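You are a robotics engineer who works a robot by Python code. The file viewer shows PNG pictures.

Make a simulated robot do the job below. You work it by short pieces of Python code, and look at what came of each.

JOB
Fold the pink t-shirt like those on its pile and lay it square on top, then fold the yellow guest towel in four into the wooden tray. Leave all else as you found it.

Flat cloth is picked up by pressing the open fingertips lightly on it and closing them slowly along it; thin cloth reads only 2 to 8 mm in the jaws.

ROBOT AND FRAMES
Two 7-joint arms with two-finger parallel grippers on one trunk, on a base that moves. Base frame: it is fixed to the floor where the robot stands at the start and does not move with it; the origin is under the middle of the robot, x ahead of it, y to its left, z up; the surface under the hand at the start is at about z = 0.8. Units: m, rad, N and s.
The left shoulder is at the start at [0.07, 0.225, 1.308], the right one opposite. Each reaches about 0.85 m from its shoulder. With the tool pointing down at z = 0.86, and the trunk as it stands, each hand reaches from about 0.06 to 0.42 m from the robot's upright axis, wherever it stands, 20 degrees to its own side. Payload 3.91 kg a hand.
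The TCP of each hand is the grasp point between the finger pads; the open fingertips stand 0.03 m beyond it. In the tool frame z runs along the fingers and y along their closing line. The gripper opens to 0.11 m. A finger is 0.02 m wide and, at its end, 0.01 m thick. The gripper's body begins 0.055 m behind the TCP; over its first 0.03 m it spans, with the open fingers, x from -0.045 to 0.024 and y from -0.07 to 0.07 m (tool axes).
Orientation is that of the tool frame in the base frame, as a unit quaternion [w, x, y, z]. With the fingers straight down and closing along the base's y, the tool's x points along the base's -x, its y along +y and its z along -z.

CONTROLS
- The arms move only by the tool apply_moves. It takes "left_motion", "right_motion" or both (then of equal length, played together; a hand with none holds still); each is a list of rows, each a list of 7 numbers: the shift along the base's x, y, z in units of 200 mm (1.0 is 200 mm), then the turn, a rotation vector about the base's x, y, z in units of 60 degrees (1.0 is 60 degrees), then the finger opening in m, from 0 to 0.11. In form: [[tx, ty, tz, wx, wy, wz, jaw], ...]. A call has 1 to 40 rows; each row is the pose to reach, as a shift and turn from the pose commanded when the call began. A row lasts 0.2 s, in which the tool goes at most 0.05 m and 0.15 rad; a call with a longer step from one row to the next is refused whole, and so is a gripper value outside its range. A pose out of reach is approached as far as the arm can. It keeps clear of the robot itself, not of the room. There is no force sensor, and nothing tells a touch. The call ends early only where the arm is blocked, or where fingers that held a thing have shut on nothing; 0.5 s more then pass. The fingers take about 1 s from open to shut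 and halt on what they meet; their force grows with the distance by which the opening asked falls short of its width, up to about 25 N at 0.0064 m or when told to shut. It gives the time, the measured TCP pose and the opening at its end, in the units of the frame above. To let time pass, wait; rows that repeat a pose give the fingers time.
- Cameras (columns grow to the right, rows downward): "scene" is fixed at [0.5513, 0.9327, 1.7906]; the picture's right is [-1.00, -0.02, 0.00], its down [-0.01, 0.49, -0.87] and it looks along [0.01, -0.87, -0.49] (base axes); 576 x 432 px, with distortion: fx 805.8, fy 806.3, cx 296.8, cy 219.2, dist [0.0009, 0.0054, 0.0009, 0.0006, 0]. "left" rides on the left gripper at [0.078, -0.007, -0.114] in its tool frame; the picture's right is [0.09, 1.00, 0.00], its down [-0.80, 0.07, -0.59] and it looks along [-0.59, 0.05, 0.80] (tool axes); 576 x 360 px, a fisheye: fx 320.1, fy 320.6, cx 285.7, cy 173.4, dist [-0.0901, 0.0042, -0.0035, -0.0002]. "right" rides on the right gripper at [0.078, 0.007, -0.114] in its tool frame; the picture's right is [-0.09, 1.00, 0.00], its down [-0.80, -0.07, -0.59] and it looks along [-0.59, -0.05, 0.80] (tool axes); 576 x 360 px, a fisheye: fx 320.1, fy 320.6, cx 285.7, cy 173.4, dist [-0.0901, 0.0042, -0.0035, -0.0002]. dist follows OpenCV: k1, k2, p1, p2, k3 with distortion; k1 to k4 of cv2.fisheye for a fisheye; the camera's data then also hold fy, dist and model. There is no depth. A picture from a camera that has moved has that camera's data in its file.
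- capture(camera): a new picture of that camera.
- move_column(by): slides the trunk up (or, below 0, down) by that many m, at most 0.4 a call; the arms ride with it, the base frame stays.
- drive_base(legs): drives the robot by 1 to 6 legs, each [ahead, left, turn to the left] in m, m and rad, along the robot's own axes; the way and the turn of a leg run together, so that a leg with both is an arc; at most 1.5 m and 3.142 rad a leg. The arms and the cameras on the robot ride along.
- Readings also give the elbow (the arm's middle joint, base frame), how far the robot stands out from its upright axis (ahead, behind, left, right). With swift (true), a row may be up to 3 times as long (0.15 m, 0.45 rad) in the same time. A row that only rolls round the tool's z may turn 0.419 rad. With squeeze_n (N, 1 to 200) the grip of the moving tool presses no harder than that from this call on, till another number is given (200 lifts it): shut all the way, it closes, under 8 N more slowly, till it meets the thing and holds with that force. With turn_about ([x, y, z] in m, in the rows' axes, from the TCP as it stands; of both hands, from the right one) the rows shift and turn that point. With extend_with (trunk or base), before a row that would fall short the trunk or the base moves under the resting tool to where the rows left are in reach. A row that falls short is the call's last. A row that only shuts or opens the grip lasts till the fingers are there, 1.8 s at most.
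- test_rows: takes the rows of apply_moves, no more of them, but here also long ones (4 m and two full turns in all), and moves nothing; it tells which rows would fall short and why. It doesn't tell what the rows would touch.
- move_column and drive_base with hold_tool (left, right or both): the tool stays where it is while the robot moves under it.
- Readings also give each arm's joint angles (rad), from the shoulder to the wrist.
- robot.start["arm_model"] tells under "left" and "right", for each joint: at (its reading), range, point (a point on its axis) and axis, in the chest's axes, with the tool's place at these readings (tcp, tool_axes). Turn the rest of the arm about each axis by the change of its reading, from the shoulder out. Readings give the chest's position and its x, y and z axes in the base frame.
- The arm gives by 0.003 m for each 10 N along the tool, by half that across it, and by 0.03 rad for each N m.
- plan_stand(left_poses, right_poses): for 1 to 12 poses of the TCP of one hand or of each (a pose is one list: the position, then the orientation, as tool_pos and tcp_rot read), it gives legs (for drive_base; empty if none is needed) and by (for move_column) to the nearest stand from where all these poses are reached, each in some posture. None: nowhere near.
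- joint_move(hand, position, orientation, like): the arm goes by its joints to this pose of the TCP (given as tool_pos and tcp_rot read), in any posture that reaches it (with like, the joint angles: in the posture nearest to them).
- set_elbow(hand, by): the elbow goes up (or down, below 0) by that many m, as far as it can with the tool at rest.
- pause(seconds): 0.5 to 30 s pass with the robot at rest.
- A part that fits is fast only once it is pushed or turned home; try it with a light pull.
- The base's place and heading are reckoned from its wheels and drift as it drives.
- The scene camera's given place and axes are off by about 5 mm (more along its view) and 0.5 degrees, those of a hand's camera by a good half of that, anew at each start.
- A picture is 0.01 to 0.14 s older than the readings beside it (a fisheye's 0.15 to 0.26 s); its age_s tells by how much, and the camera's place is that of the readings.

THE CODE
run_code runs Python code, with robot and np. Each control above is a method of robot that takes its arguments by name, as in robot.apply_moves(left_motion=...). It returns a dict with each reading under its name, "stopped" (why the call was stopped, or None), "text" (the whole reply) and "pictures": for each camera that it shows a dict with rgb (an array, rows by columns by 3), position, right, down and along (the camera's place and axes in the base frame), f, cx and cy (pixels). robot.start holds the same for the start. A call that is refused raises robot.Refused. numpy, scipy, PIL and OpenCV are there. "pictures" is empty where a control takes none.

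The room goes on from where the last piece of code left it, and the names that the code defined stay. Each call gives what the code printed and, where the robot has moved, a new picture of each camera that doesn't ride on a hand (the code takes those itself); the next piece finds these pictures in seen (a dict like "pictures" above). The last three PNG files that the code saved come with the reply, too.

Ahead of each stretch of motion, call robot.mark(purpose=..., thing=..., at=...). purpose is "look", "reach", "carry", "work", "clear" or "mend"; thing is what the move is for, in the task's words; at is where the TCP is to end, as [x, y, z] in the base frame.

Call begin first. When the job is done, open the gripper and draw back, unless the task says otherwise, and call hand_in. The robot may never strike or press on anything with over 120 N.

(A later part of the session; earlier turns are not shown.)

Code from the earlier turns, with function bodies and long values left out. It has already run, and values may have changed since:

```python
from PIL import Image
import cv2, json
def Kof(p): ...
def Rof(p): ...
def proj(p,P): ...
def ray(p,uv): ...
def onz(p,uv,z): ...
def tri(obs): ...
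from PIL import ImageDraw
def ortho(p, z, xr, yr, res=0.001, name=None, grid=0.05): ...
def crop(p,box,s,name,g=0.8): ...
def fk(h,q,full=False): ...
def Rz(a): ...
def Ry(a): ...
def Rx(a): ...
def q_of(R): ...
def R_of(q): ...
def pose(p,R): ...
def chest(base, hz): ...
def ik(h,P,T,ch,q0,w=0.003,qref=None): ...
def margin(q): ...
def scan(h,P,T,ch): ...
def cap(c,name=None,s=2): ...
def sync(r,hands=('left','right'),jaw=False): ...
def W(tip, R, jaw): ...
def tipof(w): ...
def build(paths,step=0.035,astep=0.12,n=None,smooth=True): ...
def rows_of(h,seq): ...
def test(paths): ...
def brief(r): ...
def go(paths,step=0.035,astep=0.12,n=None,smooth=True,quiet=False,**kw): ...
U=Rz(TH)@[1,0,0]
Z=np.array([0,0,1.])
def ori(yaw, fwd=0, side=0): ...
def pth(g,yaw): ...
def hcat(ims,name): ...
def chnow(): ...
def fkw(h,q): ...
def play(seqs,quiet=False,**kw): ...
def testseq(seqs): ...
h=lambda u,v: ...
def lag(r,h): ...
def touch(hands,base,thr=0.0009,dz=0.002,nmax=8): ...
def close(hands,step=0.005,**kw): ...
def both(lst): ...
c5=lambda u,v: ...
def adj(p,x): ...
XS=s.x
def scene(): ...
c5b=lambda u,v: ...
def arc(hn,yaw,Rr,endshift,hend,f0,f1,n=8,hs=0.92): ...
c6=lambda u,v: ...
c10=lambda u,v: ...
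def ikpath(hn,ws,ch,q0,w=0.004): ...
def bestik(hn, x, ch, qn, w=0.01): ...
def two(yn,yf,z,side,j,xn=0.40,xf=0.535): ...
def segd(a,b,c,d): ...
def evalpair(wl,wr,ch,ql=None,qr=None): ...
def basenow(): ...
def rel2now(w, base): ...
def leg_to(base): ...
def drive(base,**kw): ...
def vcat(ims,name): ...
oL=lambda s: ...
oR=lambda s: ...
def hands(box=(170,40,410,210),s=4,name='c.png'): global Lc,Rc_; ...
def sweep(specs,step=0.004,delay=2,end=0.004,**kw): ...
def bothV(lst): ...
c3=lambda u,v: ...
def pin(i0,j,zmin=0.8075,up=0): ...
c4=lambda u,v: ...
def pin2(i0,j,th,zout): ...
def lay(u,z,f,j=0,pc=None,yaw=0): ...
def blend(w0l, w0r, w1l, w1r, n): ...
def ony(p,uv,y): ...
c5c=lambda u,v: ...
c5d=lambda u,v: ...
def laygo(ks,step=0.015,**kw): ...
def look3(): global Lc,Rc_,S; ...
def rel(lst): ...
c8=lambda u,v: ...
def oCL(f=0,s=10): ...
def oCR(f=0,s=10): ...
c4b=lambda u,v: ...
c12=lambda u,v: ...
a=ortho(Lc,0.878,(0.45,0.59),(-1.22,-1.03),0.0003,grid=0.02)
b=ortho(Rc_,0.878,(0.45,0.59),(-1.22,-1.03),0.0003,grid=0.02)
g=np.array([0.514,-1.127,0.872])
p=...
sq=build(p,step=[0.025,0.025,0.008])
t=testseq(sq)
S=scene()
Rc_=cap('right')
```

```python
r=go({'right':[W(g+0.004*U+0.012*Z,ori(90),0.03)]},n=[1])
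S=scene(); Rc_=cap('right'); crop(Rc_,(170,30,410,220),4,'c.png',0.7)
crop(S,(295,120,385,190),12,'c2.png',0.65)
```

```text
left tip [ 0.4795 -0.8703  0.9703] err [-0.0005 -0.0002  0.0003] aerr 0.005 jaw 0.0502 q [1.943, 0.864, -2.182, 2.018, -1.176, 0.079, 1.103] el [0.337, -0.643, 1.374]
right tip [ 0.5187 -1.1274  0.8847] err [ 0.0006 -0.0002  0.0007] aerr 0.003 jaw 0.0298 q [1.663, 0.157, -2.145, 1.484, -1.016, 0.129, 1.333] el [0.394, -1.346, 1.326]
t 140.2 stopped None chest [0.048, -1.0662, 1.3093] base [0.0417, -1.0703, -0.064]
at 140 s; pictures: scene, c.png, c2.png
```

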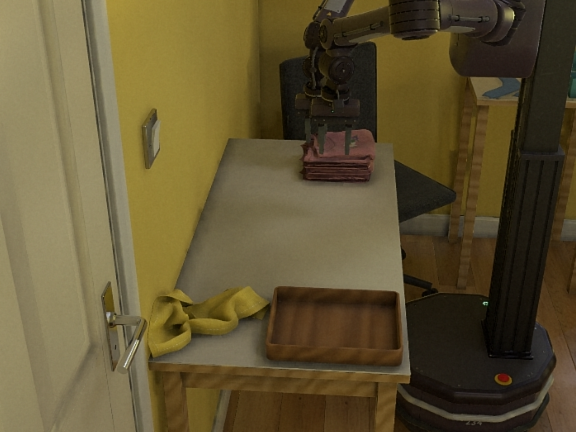

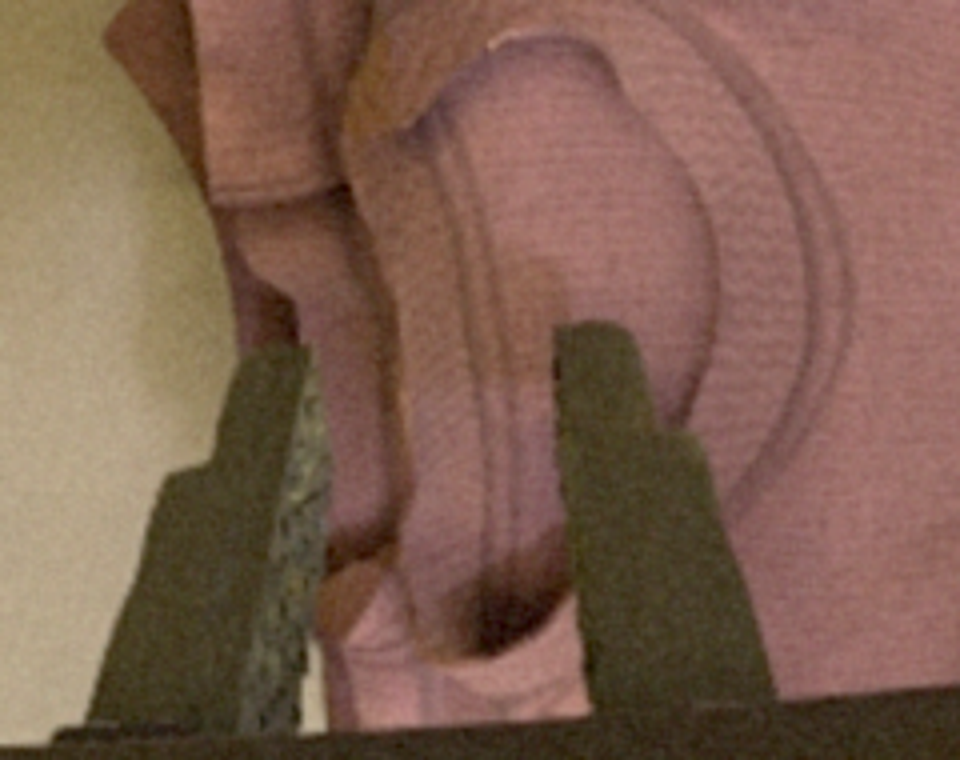

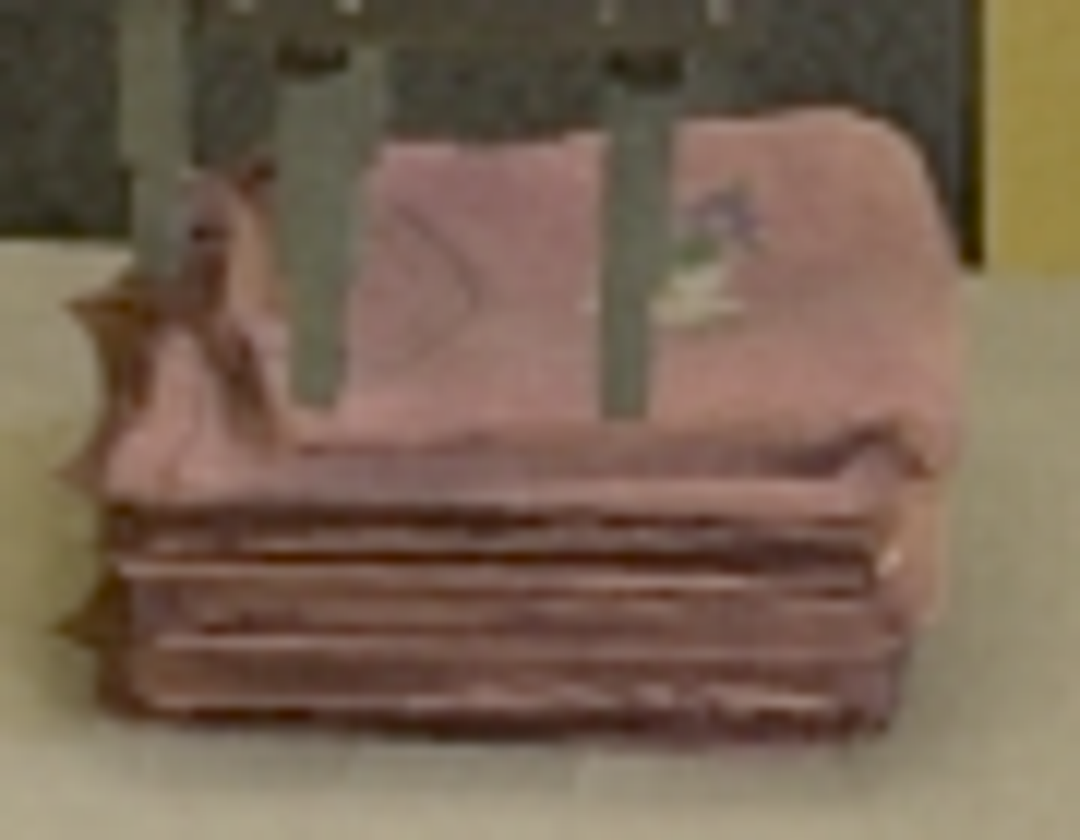

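```python
g2=np.array([0.519,-1.127,0.881])
r=go({'right':[W(g2,ori(90),0.03)]},n=[1],quiet=True)
r=close(['right'],step=0.01,quiet=True)
r=go({'right':[W(g2+0.012*U+0.006*Z,ori(90,-5),0)]},step=0.006)
S=scene(); Rc_=cap('right'); crop(Rc_,(170,30,410,220),4,'c.png',0.7)
crop(S,(295,120,385,190),12,'c2.png',0.65)
```

```text
left tip [ 0.4795 -0.8702  0.9702] err [-0.0005 -0.0001  0.0002] aerr 0.006 jaw 0.0502 q [1.943, 0.864, -2.182, 2.018, -1.176, 0.079, 1.105] el [0.337, -0.643, 1.374]
right tip [ 0.5312 -1.1272  0.8876] err [0.0001 0.0003 0.0006] aerr 0.008 jaw 0.0018 q [1.649, 0.115, -2.145, 1.342, -1.051, 0.274, 1.246] el [0.396, -1.333, 1.322]
t 143.5 stopped None chest [0.0482, -1.066, 1.3093] base [0.0417, -1.0703, -0.064]
at 144 s; pictures: scene, c.png, c2.png
```

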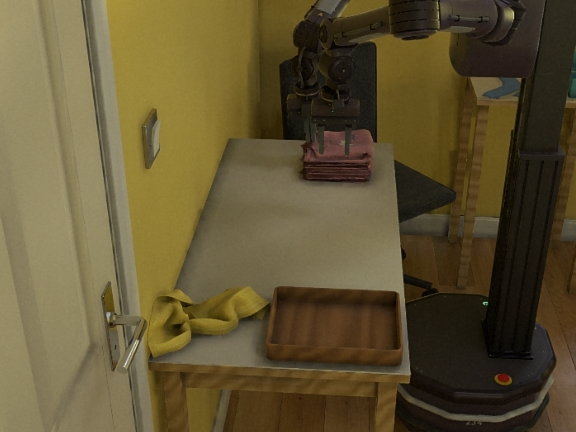

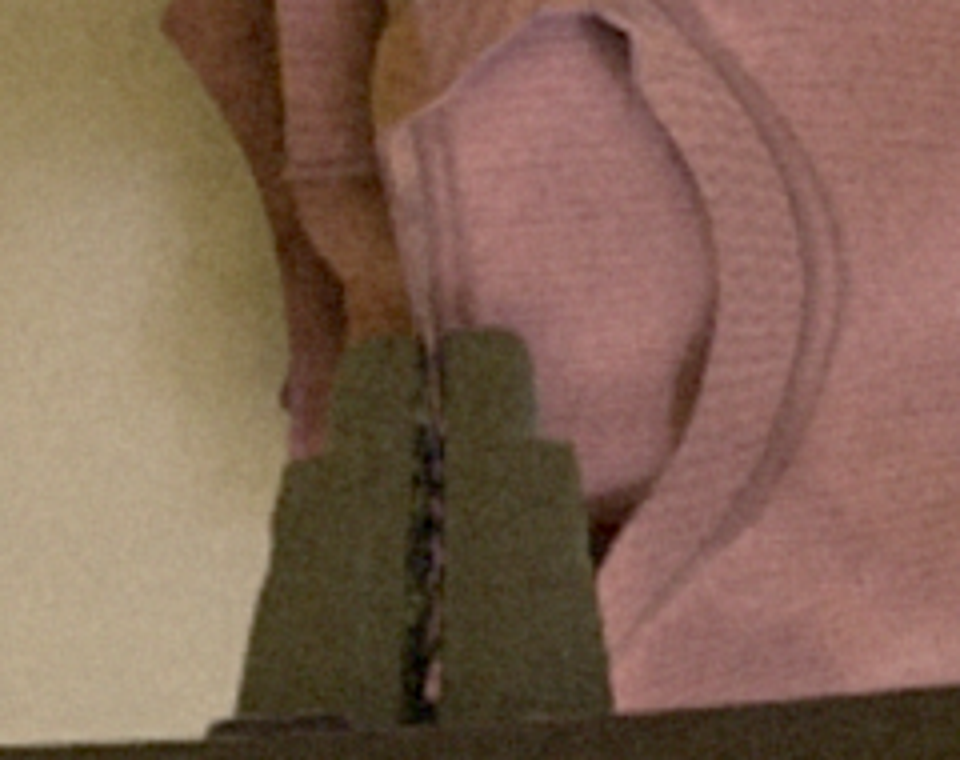

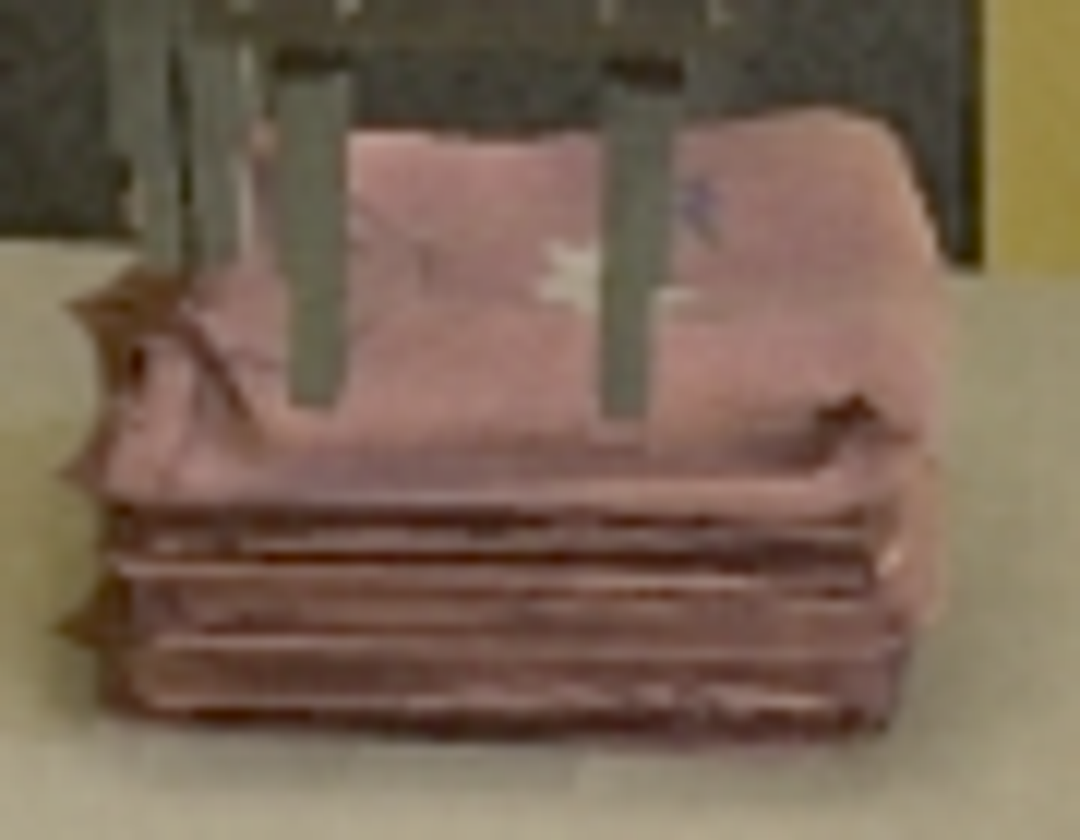

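```python
e=g2+0.024*U+0.002*Z
r=go({'right':[W(g2+0.02*U+0.007*Z,ori(90,-11),0),W(e,ori(90,-15),0)]},step=0.005,quiet=True)
robot.mark(purpose='clear',thing='pink t-shirt',at=[0.52,-1.15,1.0])
r=go({'right':[W(e,ori(90,-15),0.02)]},n=[1],quiet=True)
r=go({'right':[W(e+0.014*U+0.002*Z,ori(90,-12),0.024),W(e+0.022*U+0.03*Z,ori(90,-6),0.04),W((0.50,-1.16,0.98),ori(90),0.11)]},step=[0.007,0.015,0.03])
S=scene(); Rc_=cap('right'); crop(Rc_,(130,0,470,220),3,'c.png',0.7)
crop(S,(295,120,385,190),12,'c2.png',0.65)
ortho(Rc_,0.875,(0.32,0.6),(-1.27,-0.99),0.0004,'o.png',grid=0.02)
```

```text
left tip [ 0.4801 -0.8703  0.97  ] err [ 0.0001 -0.0002  0.    ] aerr 0.005 jaw 0.0502 q [1.939, 0.862, -2.183, 2.012, -1.173, 0.077, 1.101] el [0.338, -0.643, 1.375]
right tip [ 0.5007 -1.1601  0.9803] err [ 0.0007 -0.0002  0.0003] aerr 0.004 jaw 0.11 q [1.866, 0.344, -2.056, 1.742, -1.141, 0.206, 1.37] el [0.37, -1.398, 1.386]
t 148.1 stopped None chest [0.0481, -1.0663, 1.3107] base [0.0417, -1.0703, -0.064]
at 148 s; pictures: scene, c.png, c2.png, o.png
```

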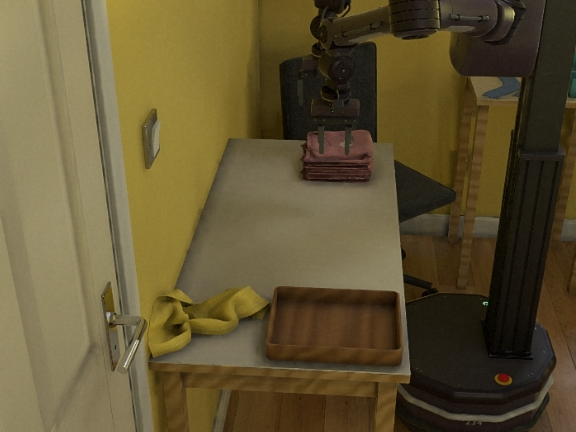

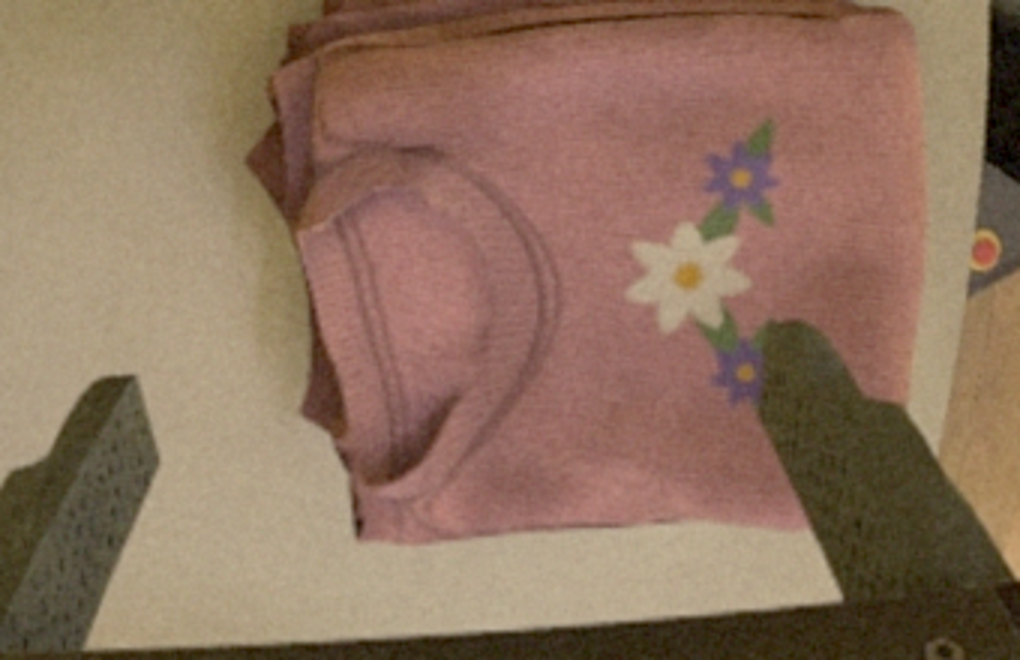

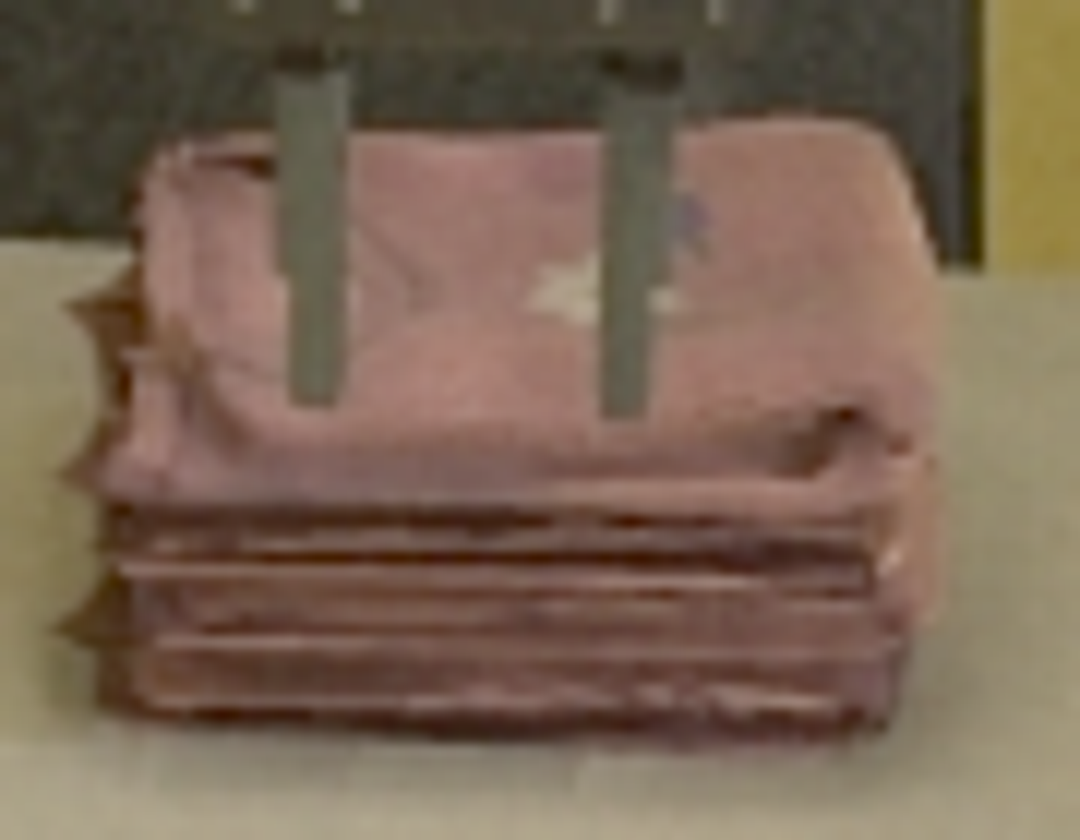

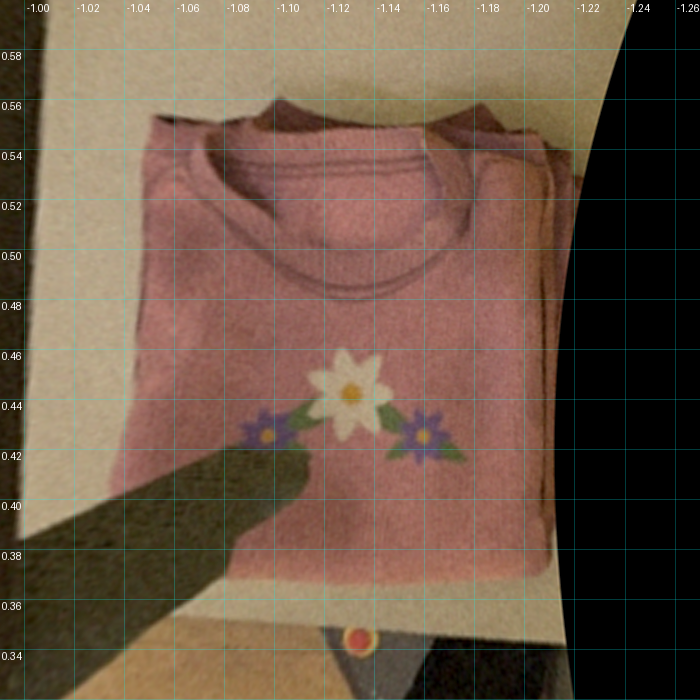

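```python
crop(S,(140,275,285,370),8,'c.png',0.75)
# wall plane from the table's back edge
w0=onz(S,[(229,138),(150,362)],0.80); print('table back corners',w0); print('front',onz(S,[(393,143.5),(410,375)],0.80))
nW=np.array([U[0],U[1],0]); dW=w0[0]@nW+0.01
def onwall(p,uv,off=0):
    v=ray(p,uv); t=(dW-off-p['position']@nW)/(v@nW); return p['position']+v*t[:,None]
print('switch',onwall(S,[(152,110),(152,168)]),'handle plate',onwall(S,[(108,320)],-0.01),'lever',onwall(S,[(142,322),(123,368)],0.05))
print('tray rim',onz(S,[(276,287),(399,291),(402,350),(266,345)],0.84),'tray foot',onz(S,[(401,364),(267,359)],0.80))
ortho(S,0.82,(0.3,0.9),(-0.62,-0.2),0.0006,'o.png')
```

```text
table back corners [[ 0.78575253 -1.3392324   0.8       ]
 [ 0.83972982 -0.27593765  0.8       ]]
front [[ 0.28896683 -1.31309799  0.8       ]
 [ 0.35051517 -0.25032929  0.8       ]]
switch [[ 0.84341491 -0.51290442  1.21510286]
 [ 0.84552726 -0.47626956  1.11061182]] handle plate [[ 0.87383484 -0.1590465   0.98318273]] lever [[ 0.81445338 -0.14659058  0.98937292]
 [ 0.82126595 -0.02843921  0.99088085]]
tray rim [[ 0.60835991 -0.47566344  0.84      ]
 [ 0.35317647 -0.46760133  0.84      ]
 [ 0.36590601 -0.27326493  0.84      ]
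 [ 0.61952906 -0.28180933  0.84      ]] tray foot [[ 0.36419967 -0.28169428  0.8       ]
 [ 0.61853875 -0.2901887   0.8       ]]
at 148 s; pictures: c.png, o.png
```

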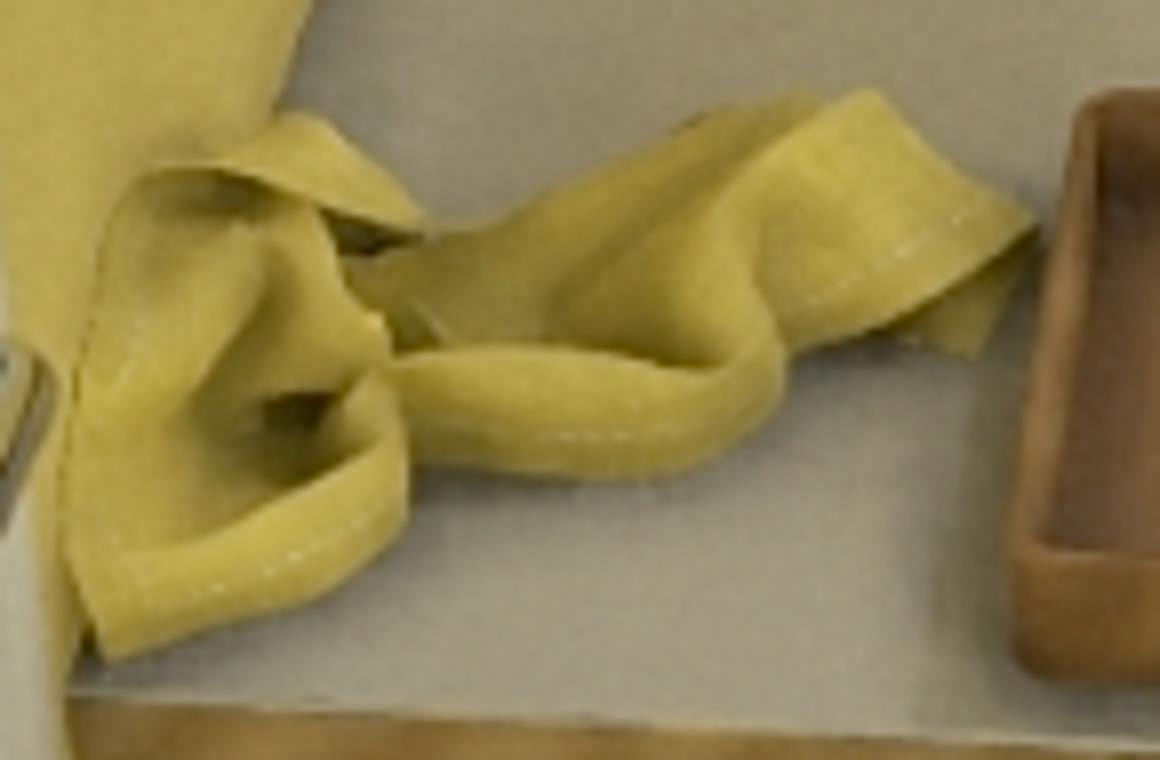

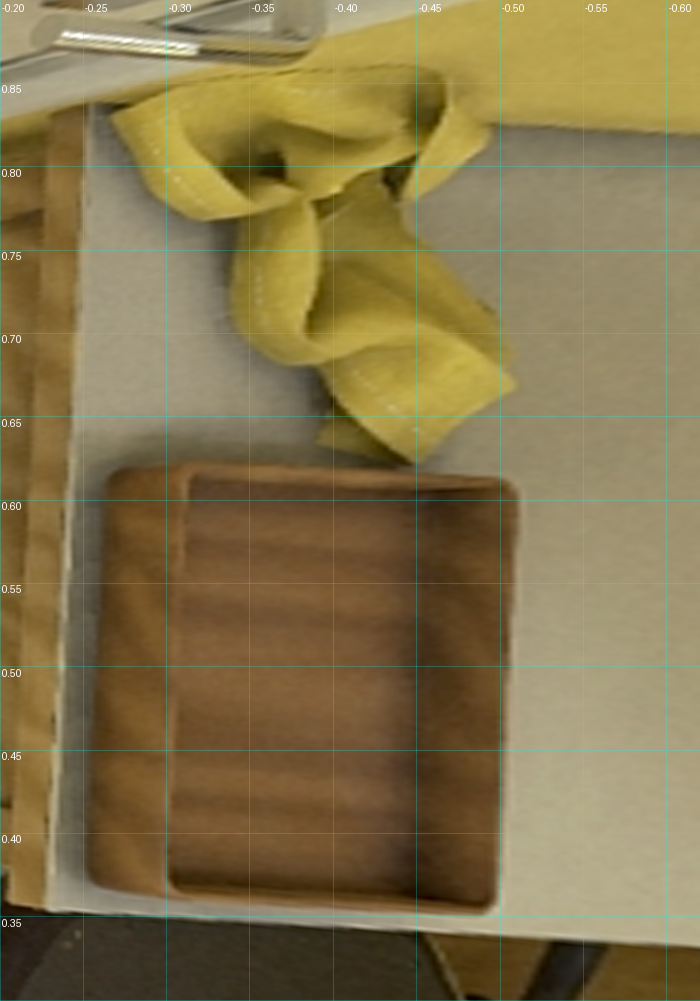

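```python
robot.mark(purpose='reach',thing='yellow guest towel',at=[0.69,-0.36,0.99])
r=drive((0.16,-0.70,-3.3))
L11=cap('left')
p={'left':[W((0.69,-0.36,0.96),ori(-90,5),0.11)]}
sq=build(p,step=0.035); t=testseq(sq); print(t)
if t=='every row is in reach':
    r=play(sq)
    L12=cap('left','l.png'); R12=cap('right','r.png'); S=scene()
    ortho(L12,0.82,(0.56,0.88),(-0.56,-0.24),0.00035,'o.png')
```

```text
left tip [ 0.5978 -0.4888  0.97  ] err [0. 0. 0.] aerr 0.0 jaw 0.0502 q [1.939, 0.86, -2.182, 2.018, -1.175, 0.075, 1.11] el [0.4539, -0.265, 1.375]
right tip [ 0.6216 -0.7777  0.9806] err [0. 0. 0.] aerr 0.0 jaw 0.11 q [1.868, 0.344, -2.056, 1.747, -1.143, 0.204, 1.372] el [0.494, -1.02, 1.386]
t 150.6 stopped None chest [0.1692, -0.6868, 1.3107] base [0.1626, -0.6933, -0.057]
every row is in reach
left tip [ 0.6896 -0.361   0.9606] err [-0.0003 -0.0012  0.0006] aerr 0.005 jaw 0.1098 q [1.868, 1.033, -2.157, 1.642, -1.161, 0.075, 0.59] el [0.421, -0.231, 1.348]
right tip [ 0.6214 -0.7794  0.9806] err [-0.0003 -0.0017  0.    ] aerr 0.003 jaw 0.11 q [1.869, 0.34, -2.054, 1.744, -1.147, 0.206, 1.374] el [0.494, -1.019, 1.386]
t 152.2 stopped None chest [0.1683, -0.6906, 1.3094] base [0.1626, -0.6933, -0.057]
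at 152 s; pictures: scene, l.png, r.png, o.png
```

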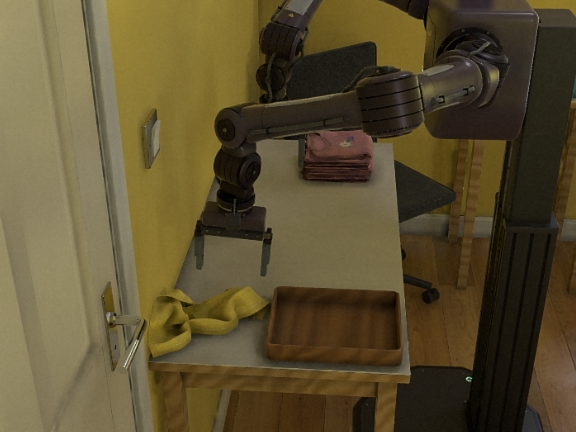

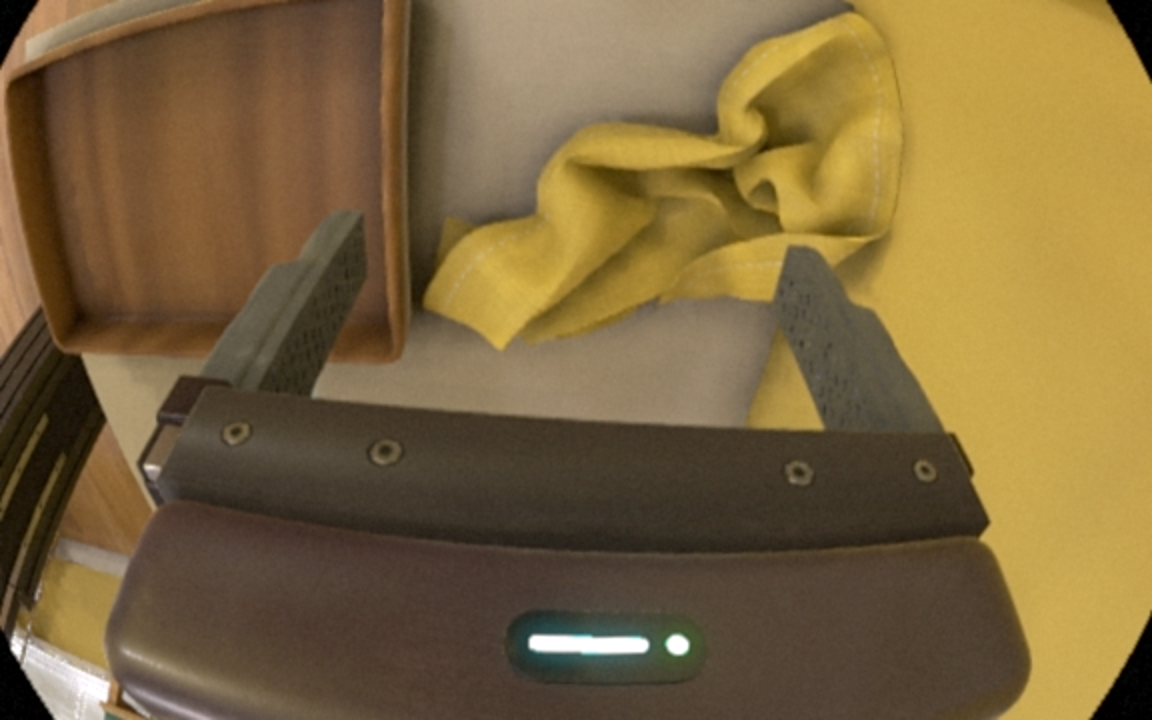

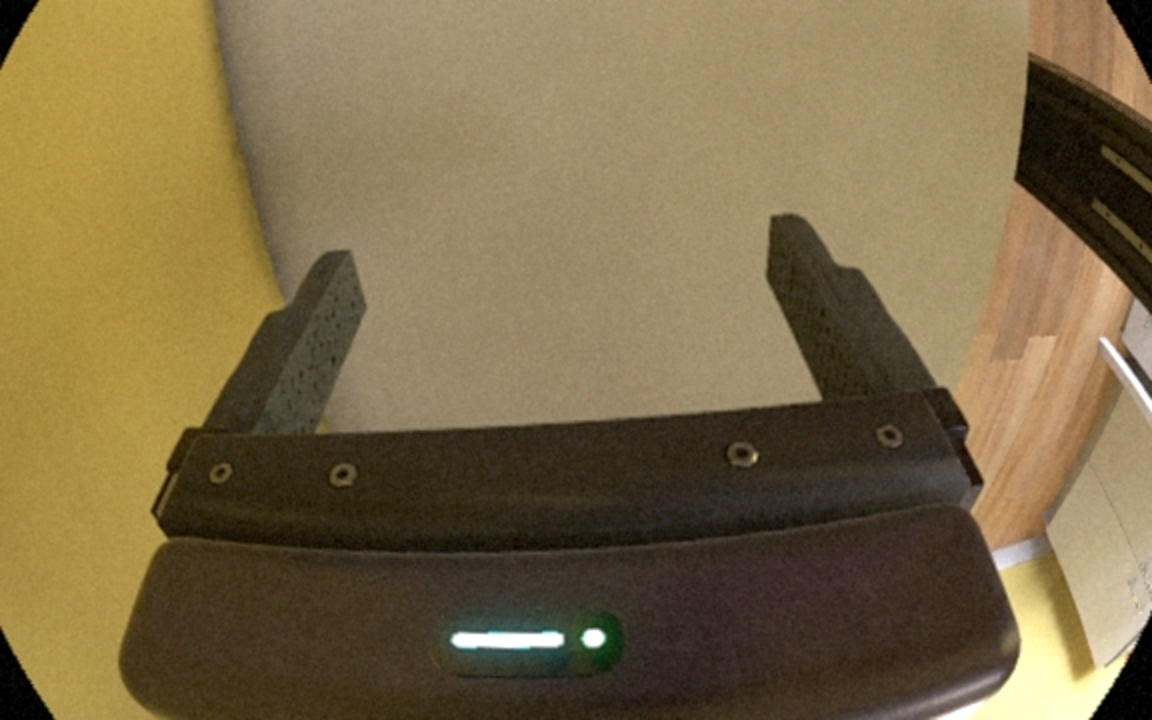

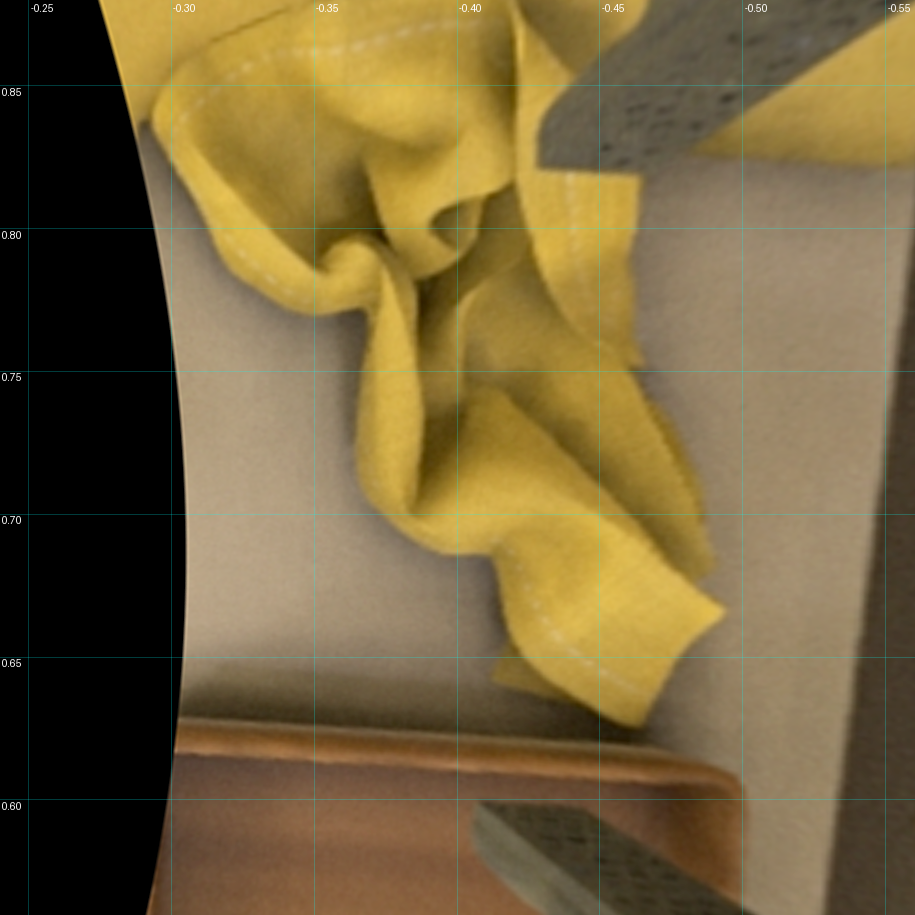

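```python
def avg(c,n=6):
    ps=[robot.capture(camera=c)['pictures'][c] for i in range(n)]
    p=dict(ps[-1]); p['rgb']=np.mean([q['rgb'].astype(float) for q in ps],0).round().astype(np.uint8)
    return adj(p,XS) if c=='scene' else p
def zoom(p,box,s,name=None,sharp=1.0,g=0.8):
    im=p['rgb'][box[1]:box[3],box[0]:box[2]].astype(np.float32)
    im=cv2.resize(im,None,fx=s,fy=s,interpolation=cv2.INTER_CUBIC)
    im=im+sharp*(im-cv2.GaussianBlur(im,(0,0),s*1.5))
    I=Image.fromarray(np.clip((np.clip(im,0,255)/255.)**g*255*1.05,0,255).astype(np.uint8))
    if name: I.save(name)
    return I
L12=avg('left'); S=avg('scene')
zoom(L12,(200,0,460,185),5,'c.png',g=1.0); zoom(S,(140,275,285,370),8,'c2.png'); crop(L11,(0,0,576,360),2,'l.png')
```

```text
at 152 s; pictures: c.png, c2.png, l.png
```

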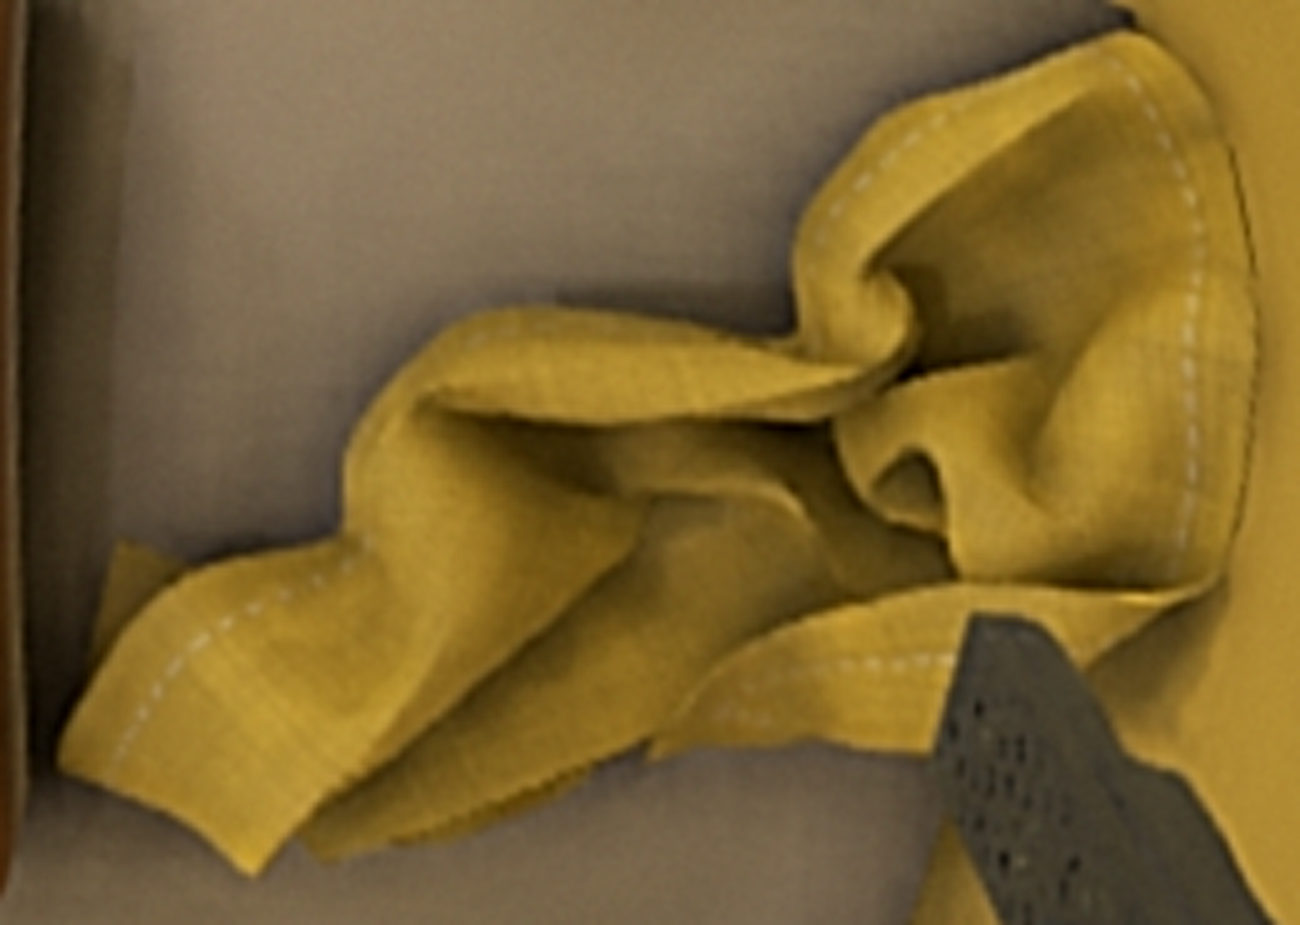

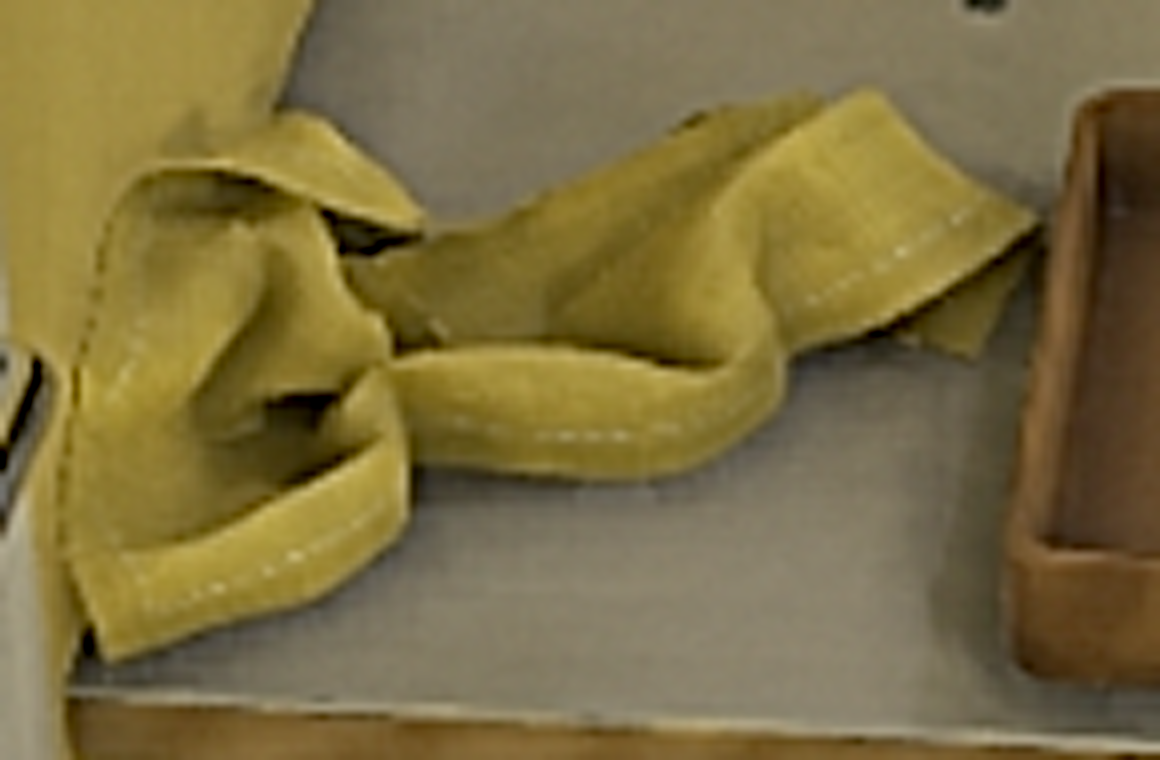

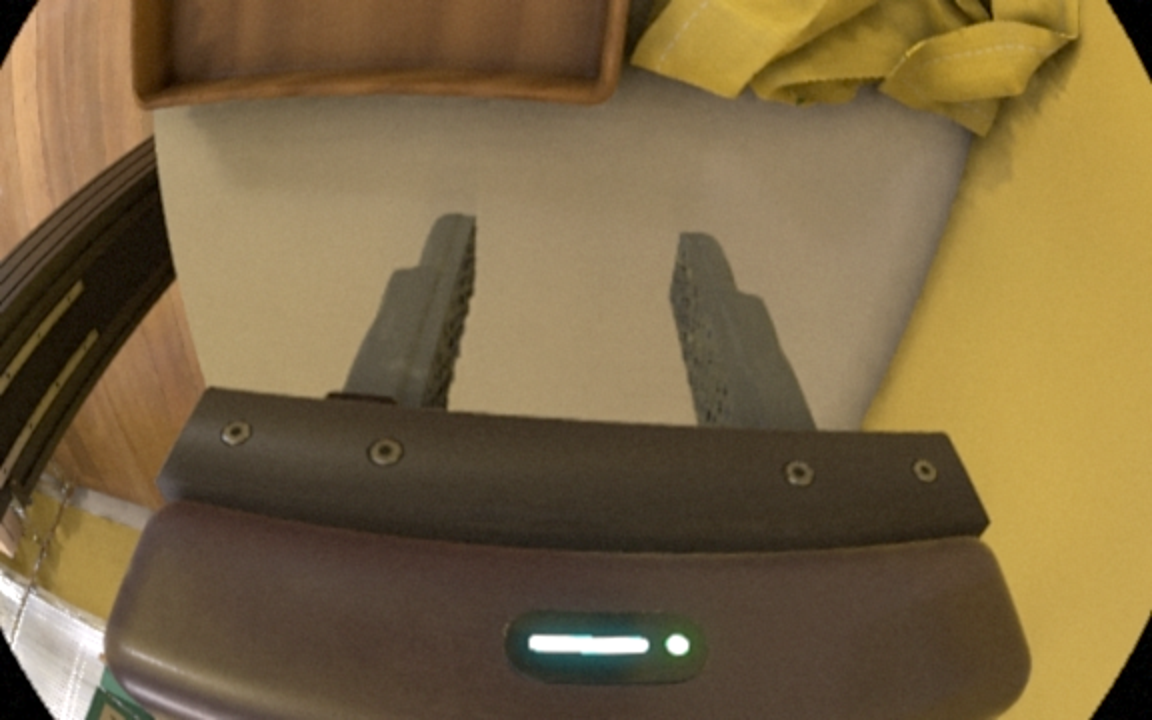

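```python
zl=lambda u,v:(200+u/5-.4,v/5-.4); zs=lambda u,v:(140+u/8-.44,275+v/8-.44)
for n,a,b in [('A',(1128,32),(108,662)),('foldB',(57,765),(1037,218)),('B',(120,543),(977,358)),('tip',(252,880),(870,88)),('wallfold',(1220,575),(150,168)),('ridge',(862,272),(378,445)),('ridge2',(1100,88),(150,548)),('stitchcorner',(1108,55),(140,612)),('ridge3',(985,170),(270,490))]:
    print(n,tri([(L12,zl(*a)),(S,zs(*b))]))
print('tip2',tri([(L12,zl(252,880)),(L11,h(733,97))]),'foldB',tri([(L12,zl(57,765)),(L11,h(632,63))]),'D?',tri([(L12,zl(648,760)),(L11,h(877,88))]),'wallfold',tri([(L12,zl(1220,575)),(L11,h(1078,37))]))
print('table corner',onz(L12,[zl(1105,5),zl(1135,15)],0.8),'wall line',onz(L12,[h(748,428),h(775,335)],0.8),onz(L11,[h(862,428),h(965,150)],0.8))
print('tray',tri([(L12,h(398,358)),(L11,h(612,100))]),tri([(L12,h(60,350)),(L11,h(138,105))]))
```

```text
A (array([ 0.84137677, -0.29293441,  0.80109135]), [0.0054, 0.0054])
foldB (array([ 0.62280974, -0.47369958,  0.80368393]), [0.0001, 0.0001])
B (array([ 0.63782637, -0.42514541,  0.79310741]), [0.0017, 0.0017])
tip (array([ 0.66667456, -0.48050237,  0.83926999]), [0.0002, 0.0002])
wallfold (array([ 0.83800506, -0.38476044,  0.87969829]), [0.003, 0.003])
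ridge (array([ 0.78176318, -0.35295783,  0.81911709]), [0.0028, 0.0028])
ridge2 (array([ 0.82856855, -0.30638157,  0.82237536]), [0.0015, 0.0015])
stitchcorner (array([ 0.83301106, -0.2990395 ,  0.8106373 ]), [0.0042, 0.0042])
ridge3 (array([ 0.8035631 , -0.32769664,  0.8241273 ]), [0.0022, 0.0022])
tip2 (array([ 0.66628193, -0.46902893,  0.85319641]), [0.0013, 0.0013]) foldB (array([ 0.62487847, -0.46452137,  0.8176585 ]), [0.0004, 0.0004]) D? (array([ 0.74714696, -0.45633823,  0.83156755]), [0.002, 0.002]) wallfold (array([ 0.8369416 , -0.38373448,  0.8847672 ]), [0.0007, 0.0007])
table corner [[ 0.84168892 -0.28913065  0.8       ]
 [ 0.84943777 -0.28973289  0.8       ]] wall line [[ 0.83548956 -0.58305709  0.8       ]
 [ 0.83680314 -0.50237226  0.8       ]] [[ 0.8260674  -0.70860207  0.8       ]
 [ 0.83419917 -0.484366    0.8       ]]
tray (array([ 0.61430024, -0.47626512,  0.8478672 ]), [0.0001, 0.0001]) (array([ 0.3766701 , -0.46024143,  0.85325792]), [0.0011, 0.0011])
at 152 s; pictures: none, as the robot has not moved
```

```python
gA=np.array([0.815,-0.318,0.807]); oA=ori(0,32)
p={'left':[W(gA-0.07*oA[:,2],oA,0.055)]}
nxt=[W(gA,oA,0.055),W(gA-0.1*oA[:,2],oA,0),W((0.68,-0.50,1.08),ori(0,45),0),W((0.62,-0.62,1.33),ori(0,75),0)]
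print(testseq(build({'left':p['left']+nxt})))
robot.mark(purpose='reach',thing='yellow guest towel',at=list(gA-0.03*oA[:,2]))
r=go({'left':[W((0.73,-0.335,0.92),ori(-40,20),0.08)]+p['left']})
L13=avg('left',3); zoom(L13,(130,0,450,220),3,'c.png',g=0.9)
```

```text
left hand would fall short: row 30, 31, 32, 33, 34, 35 (row 30: joint 5, 7 at its end (1 is at the shoulder); short by 0.018 m and 0.035 rad; the last pose is in reach with the trunk moved by -0.05 m; with extend_with the robot looks for a place from which the rows are in reach)
left tip [ 0.778  -0.317   0.8662] err [ 0.0001 -0.0013 -0.0001] aerr 0.004 jaw 0.0554 q [1.372, 1.136, -1.957, 1.482, -0.464, -0.215, 1.852] el [0.397, -0.214, 1.275]
right tip [ 0.6216 -0.779   0.9806] err [-0.0001 -0.0013  0.    ] aerr 0.003 jaw 0.11 q [1.868, 0.34, -2.056, 1.742, -1.145, 0.204, 1.372] el [0.494, -1.018, 1.386]
t 155.8 stopped None chest [0.1683, -0.6901, 1.3108] base [0.1626, -0.6933, -0.057]
at 156 s; pictures: scene, c.png
```

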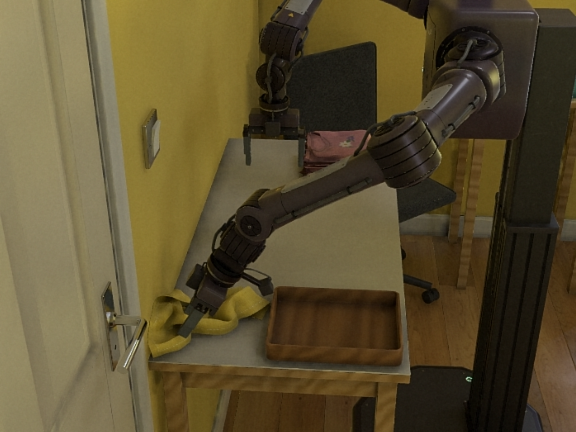

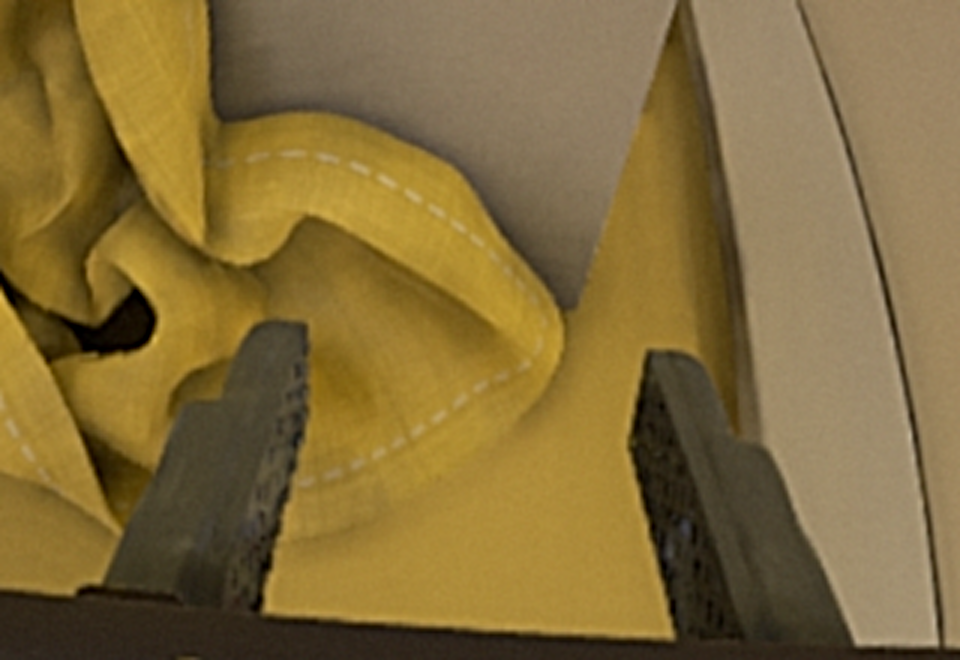

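```python
z3=lambda u,v:(130+u/3-.33,v/3-.33)
print(tri([(L12,zl(862,272)),(L13,z3(305,218))]),tri([(L12,zl(1100,88)),(L13,z3(520,345))]),tri([(L12,zl(1128,32)),(L13,z3(562,312))]))
print('table corner',onz(L13,[z3(578,307)],0.8))
def drawf(I,p,w,box,s,col=(255,0,0)):
    D=ImageDraw.Draw(I); t=tipof(w);R=w[1]
    for sg in (-1,1):
        q=[t+R[:,1]*sg*(w[2]/2+b)+R[:,0]*a for a,b in [(-.01,0),(.01,0),(.01,.01),(-.01,.01),(-.01,0)]]
        uv=(proj(p,np.array(q))-box[:2]+0.5)*s; D.line([tuple(x) for x in uv],fill=col,width=2)
    return I
gA=np.array([0.818,-0.322,0.807]); w=W(gA,oA,0.05)
box=np.array((130,0,450,220)); a=drawf(zoom(L13,box,3),L13,w,box,3)
box=np.array((320,0,470,110)); b=drawf(zoom(L12,box,6),L12,w,box,6)
vcat([a,b],'c.png')
```

```text
(array([ 0.78235777, -0.35141693,  0.82530743]), [0.0006, 0.0006]) (array([ 0.8288837 , -0.30575836,  0.82443472]), [0.0008, 0.0008]) (array([ 0.84708094, -0.29349248,  0.80143626]), [0.0006, 0.0006])
table corner [[ 0.84598094 -0.2886772   0.8       ]]
at 156 s; pictures: c.png
```

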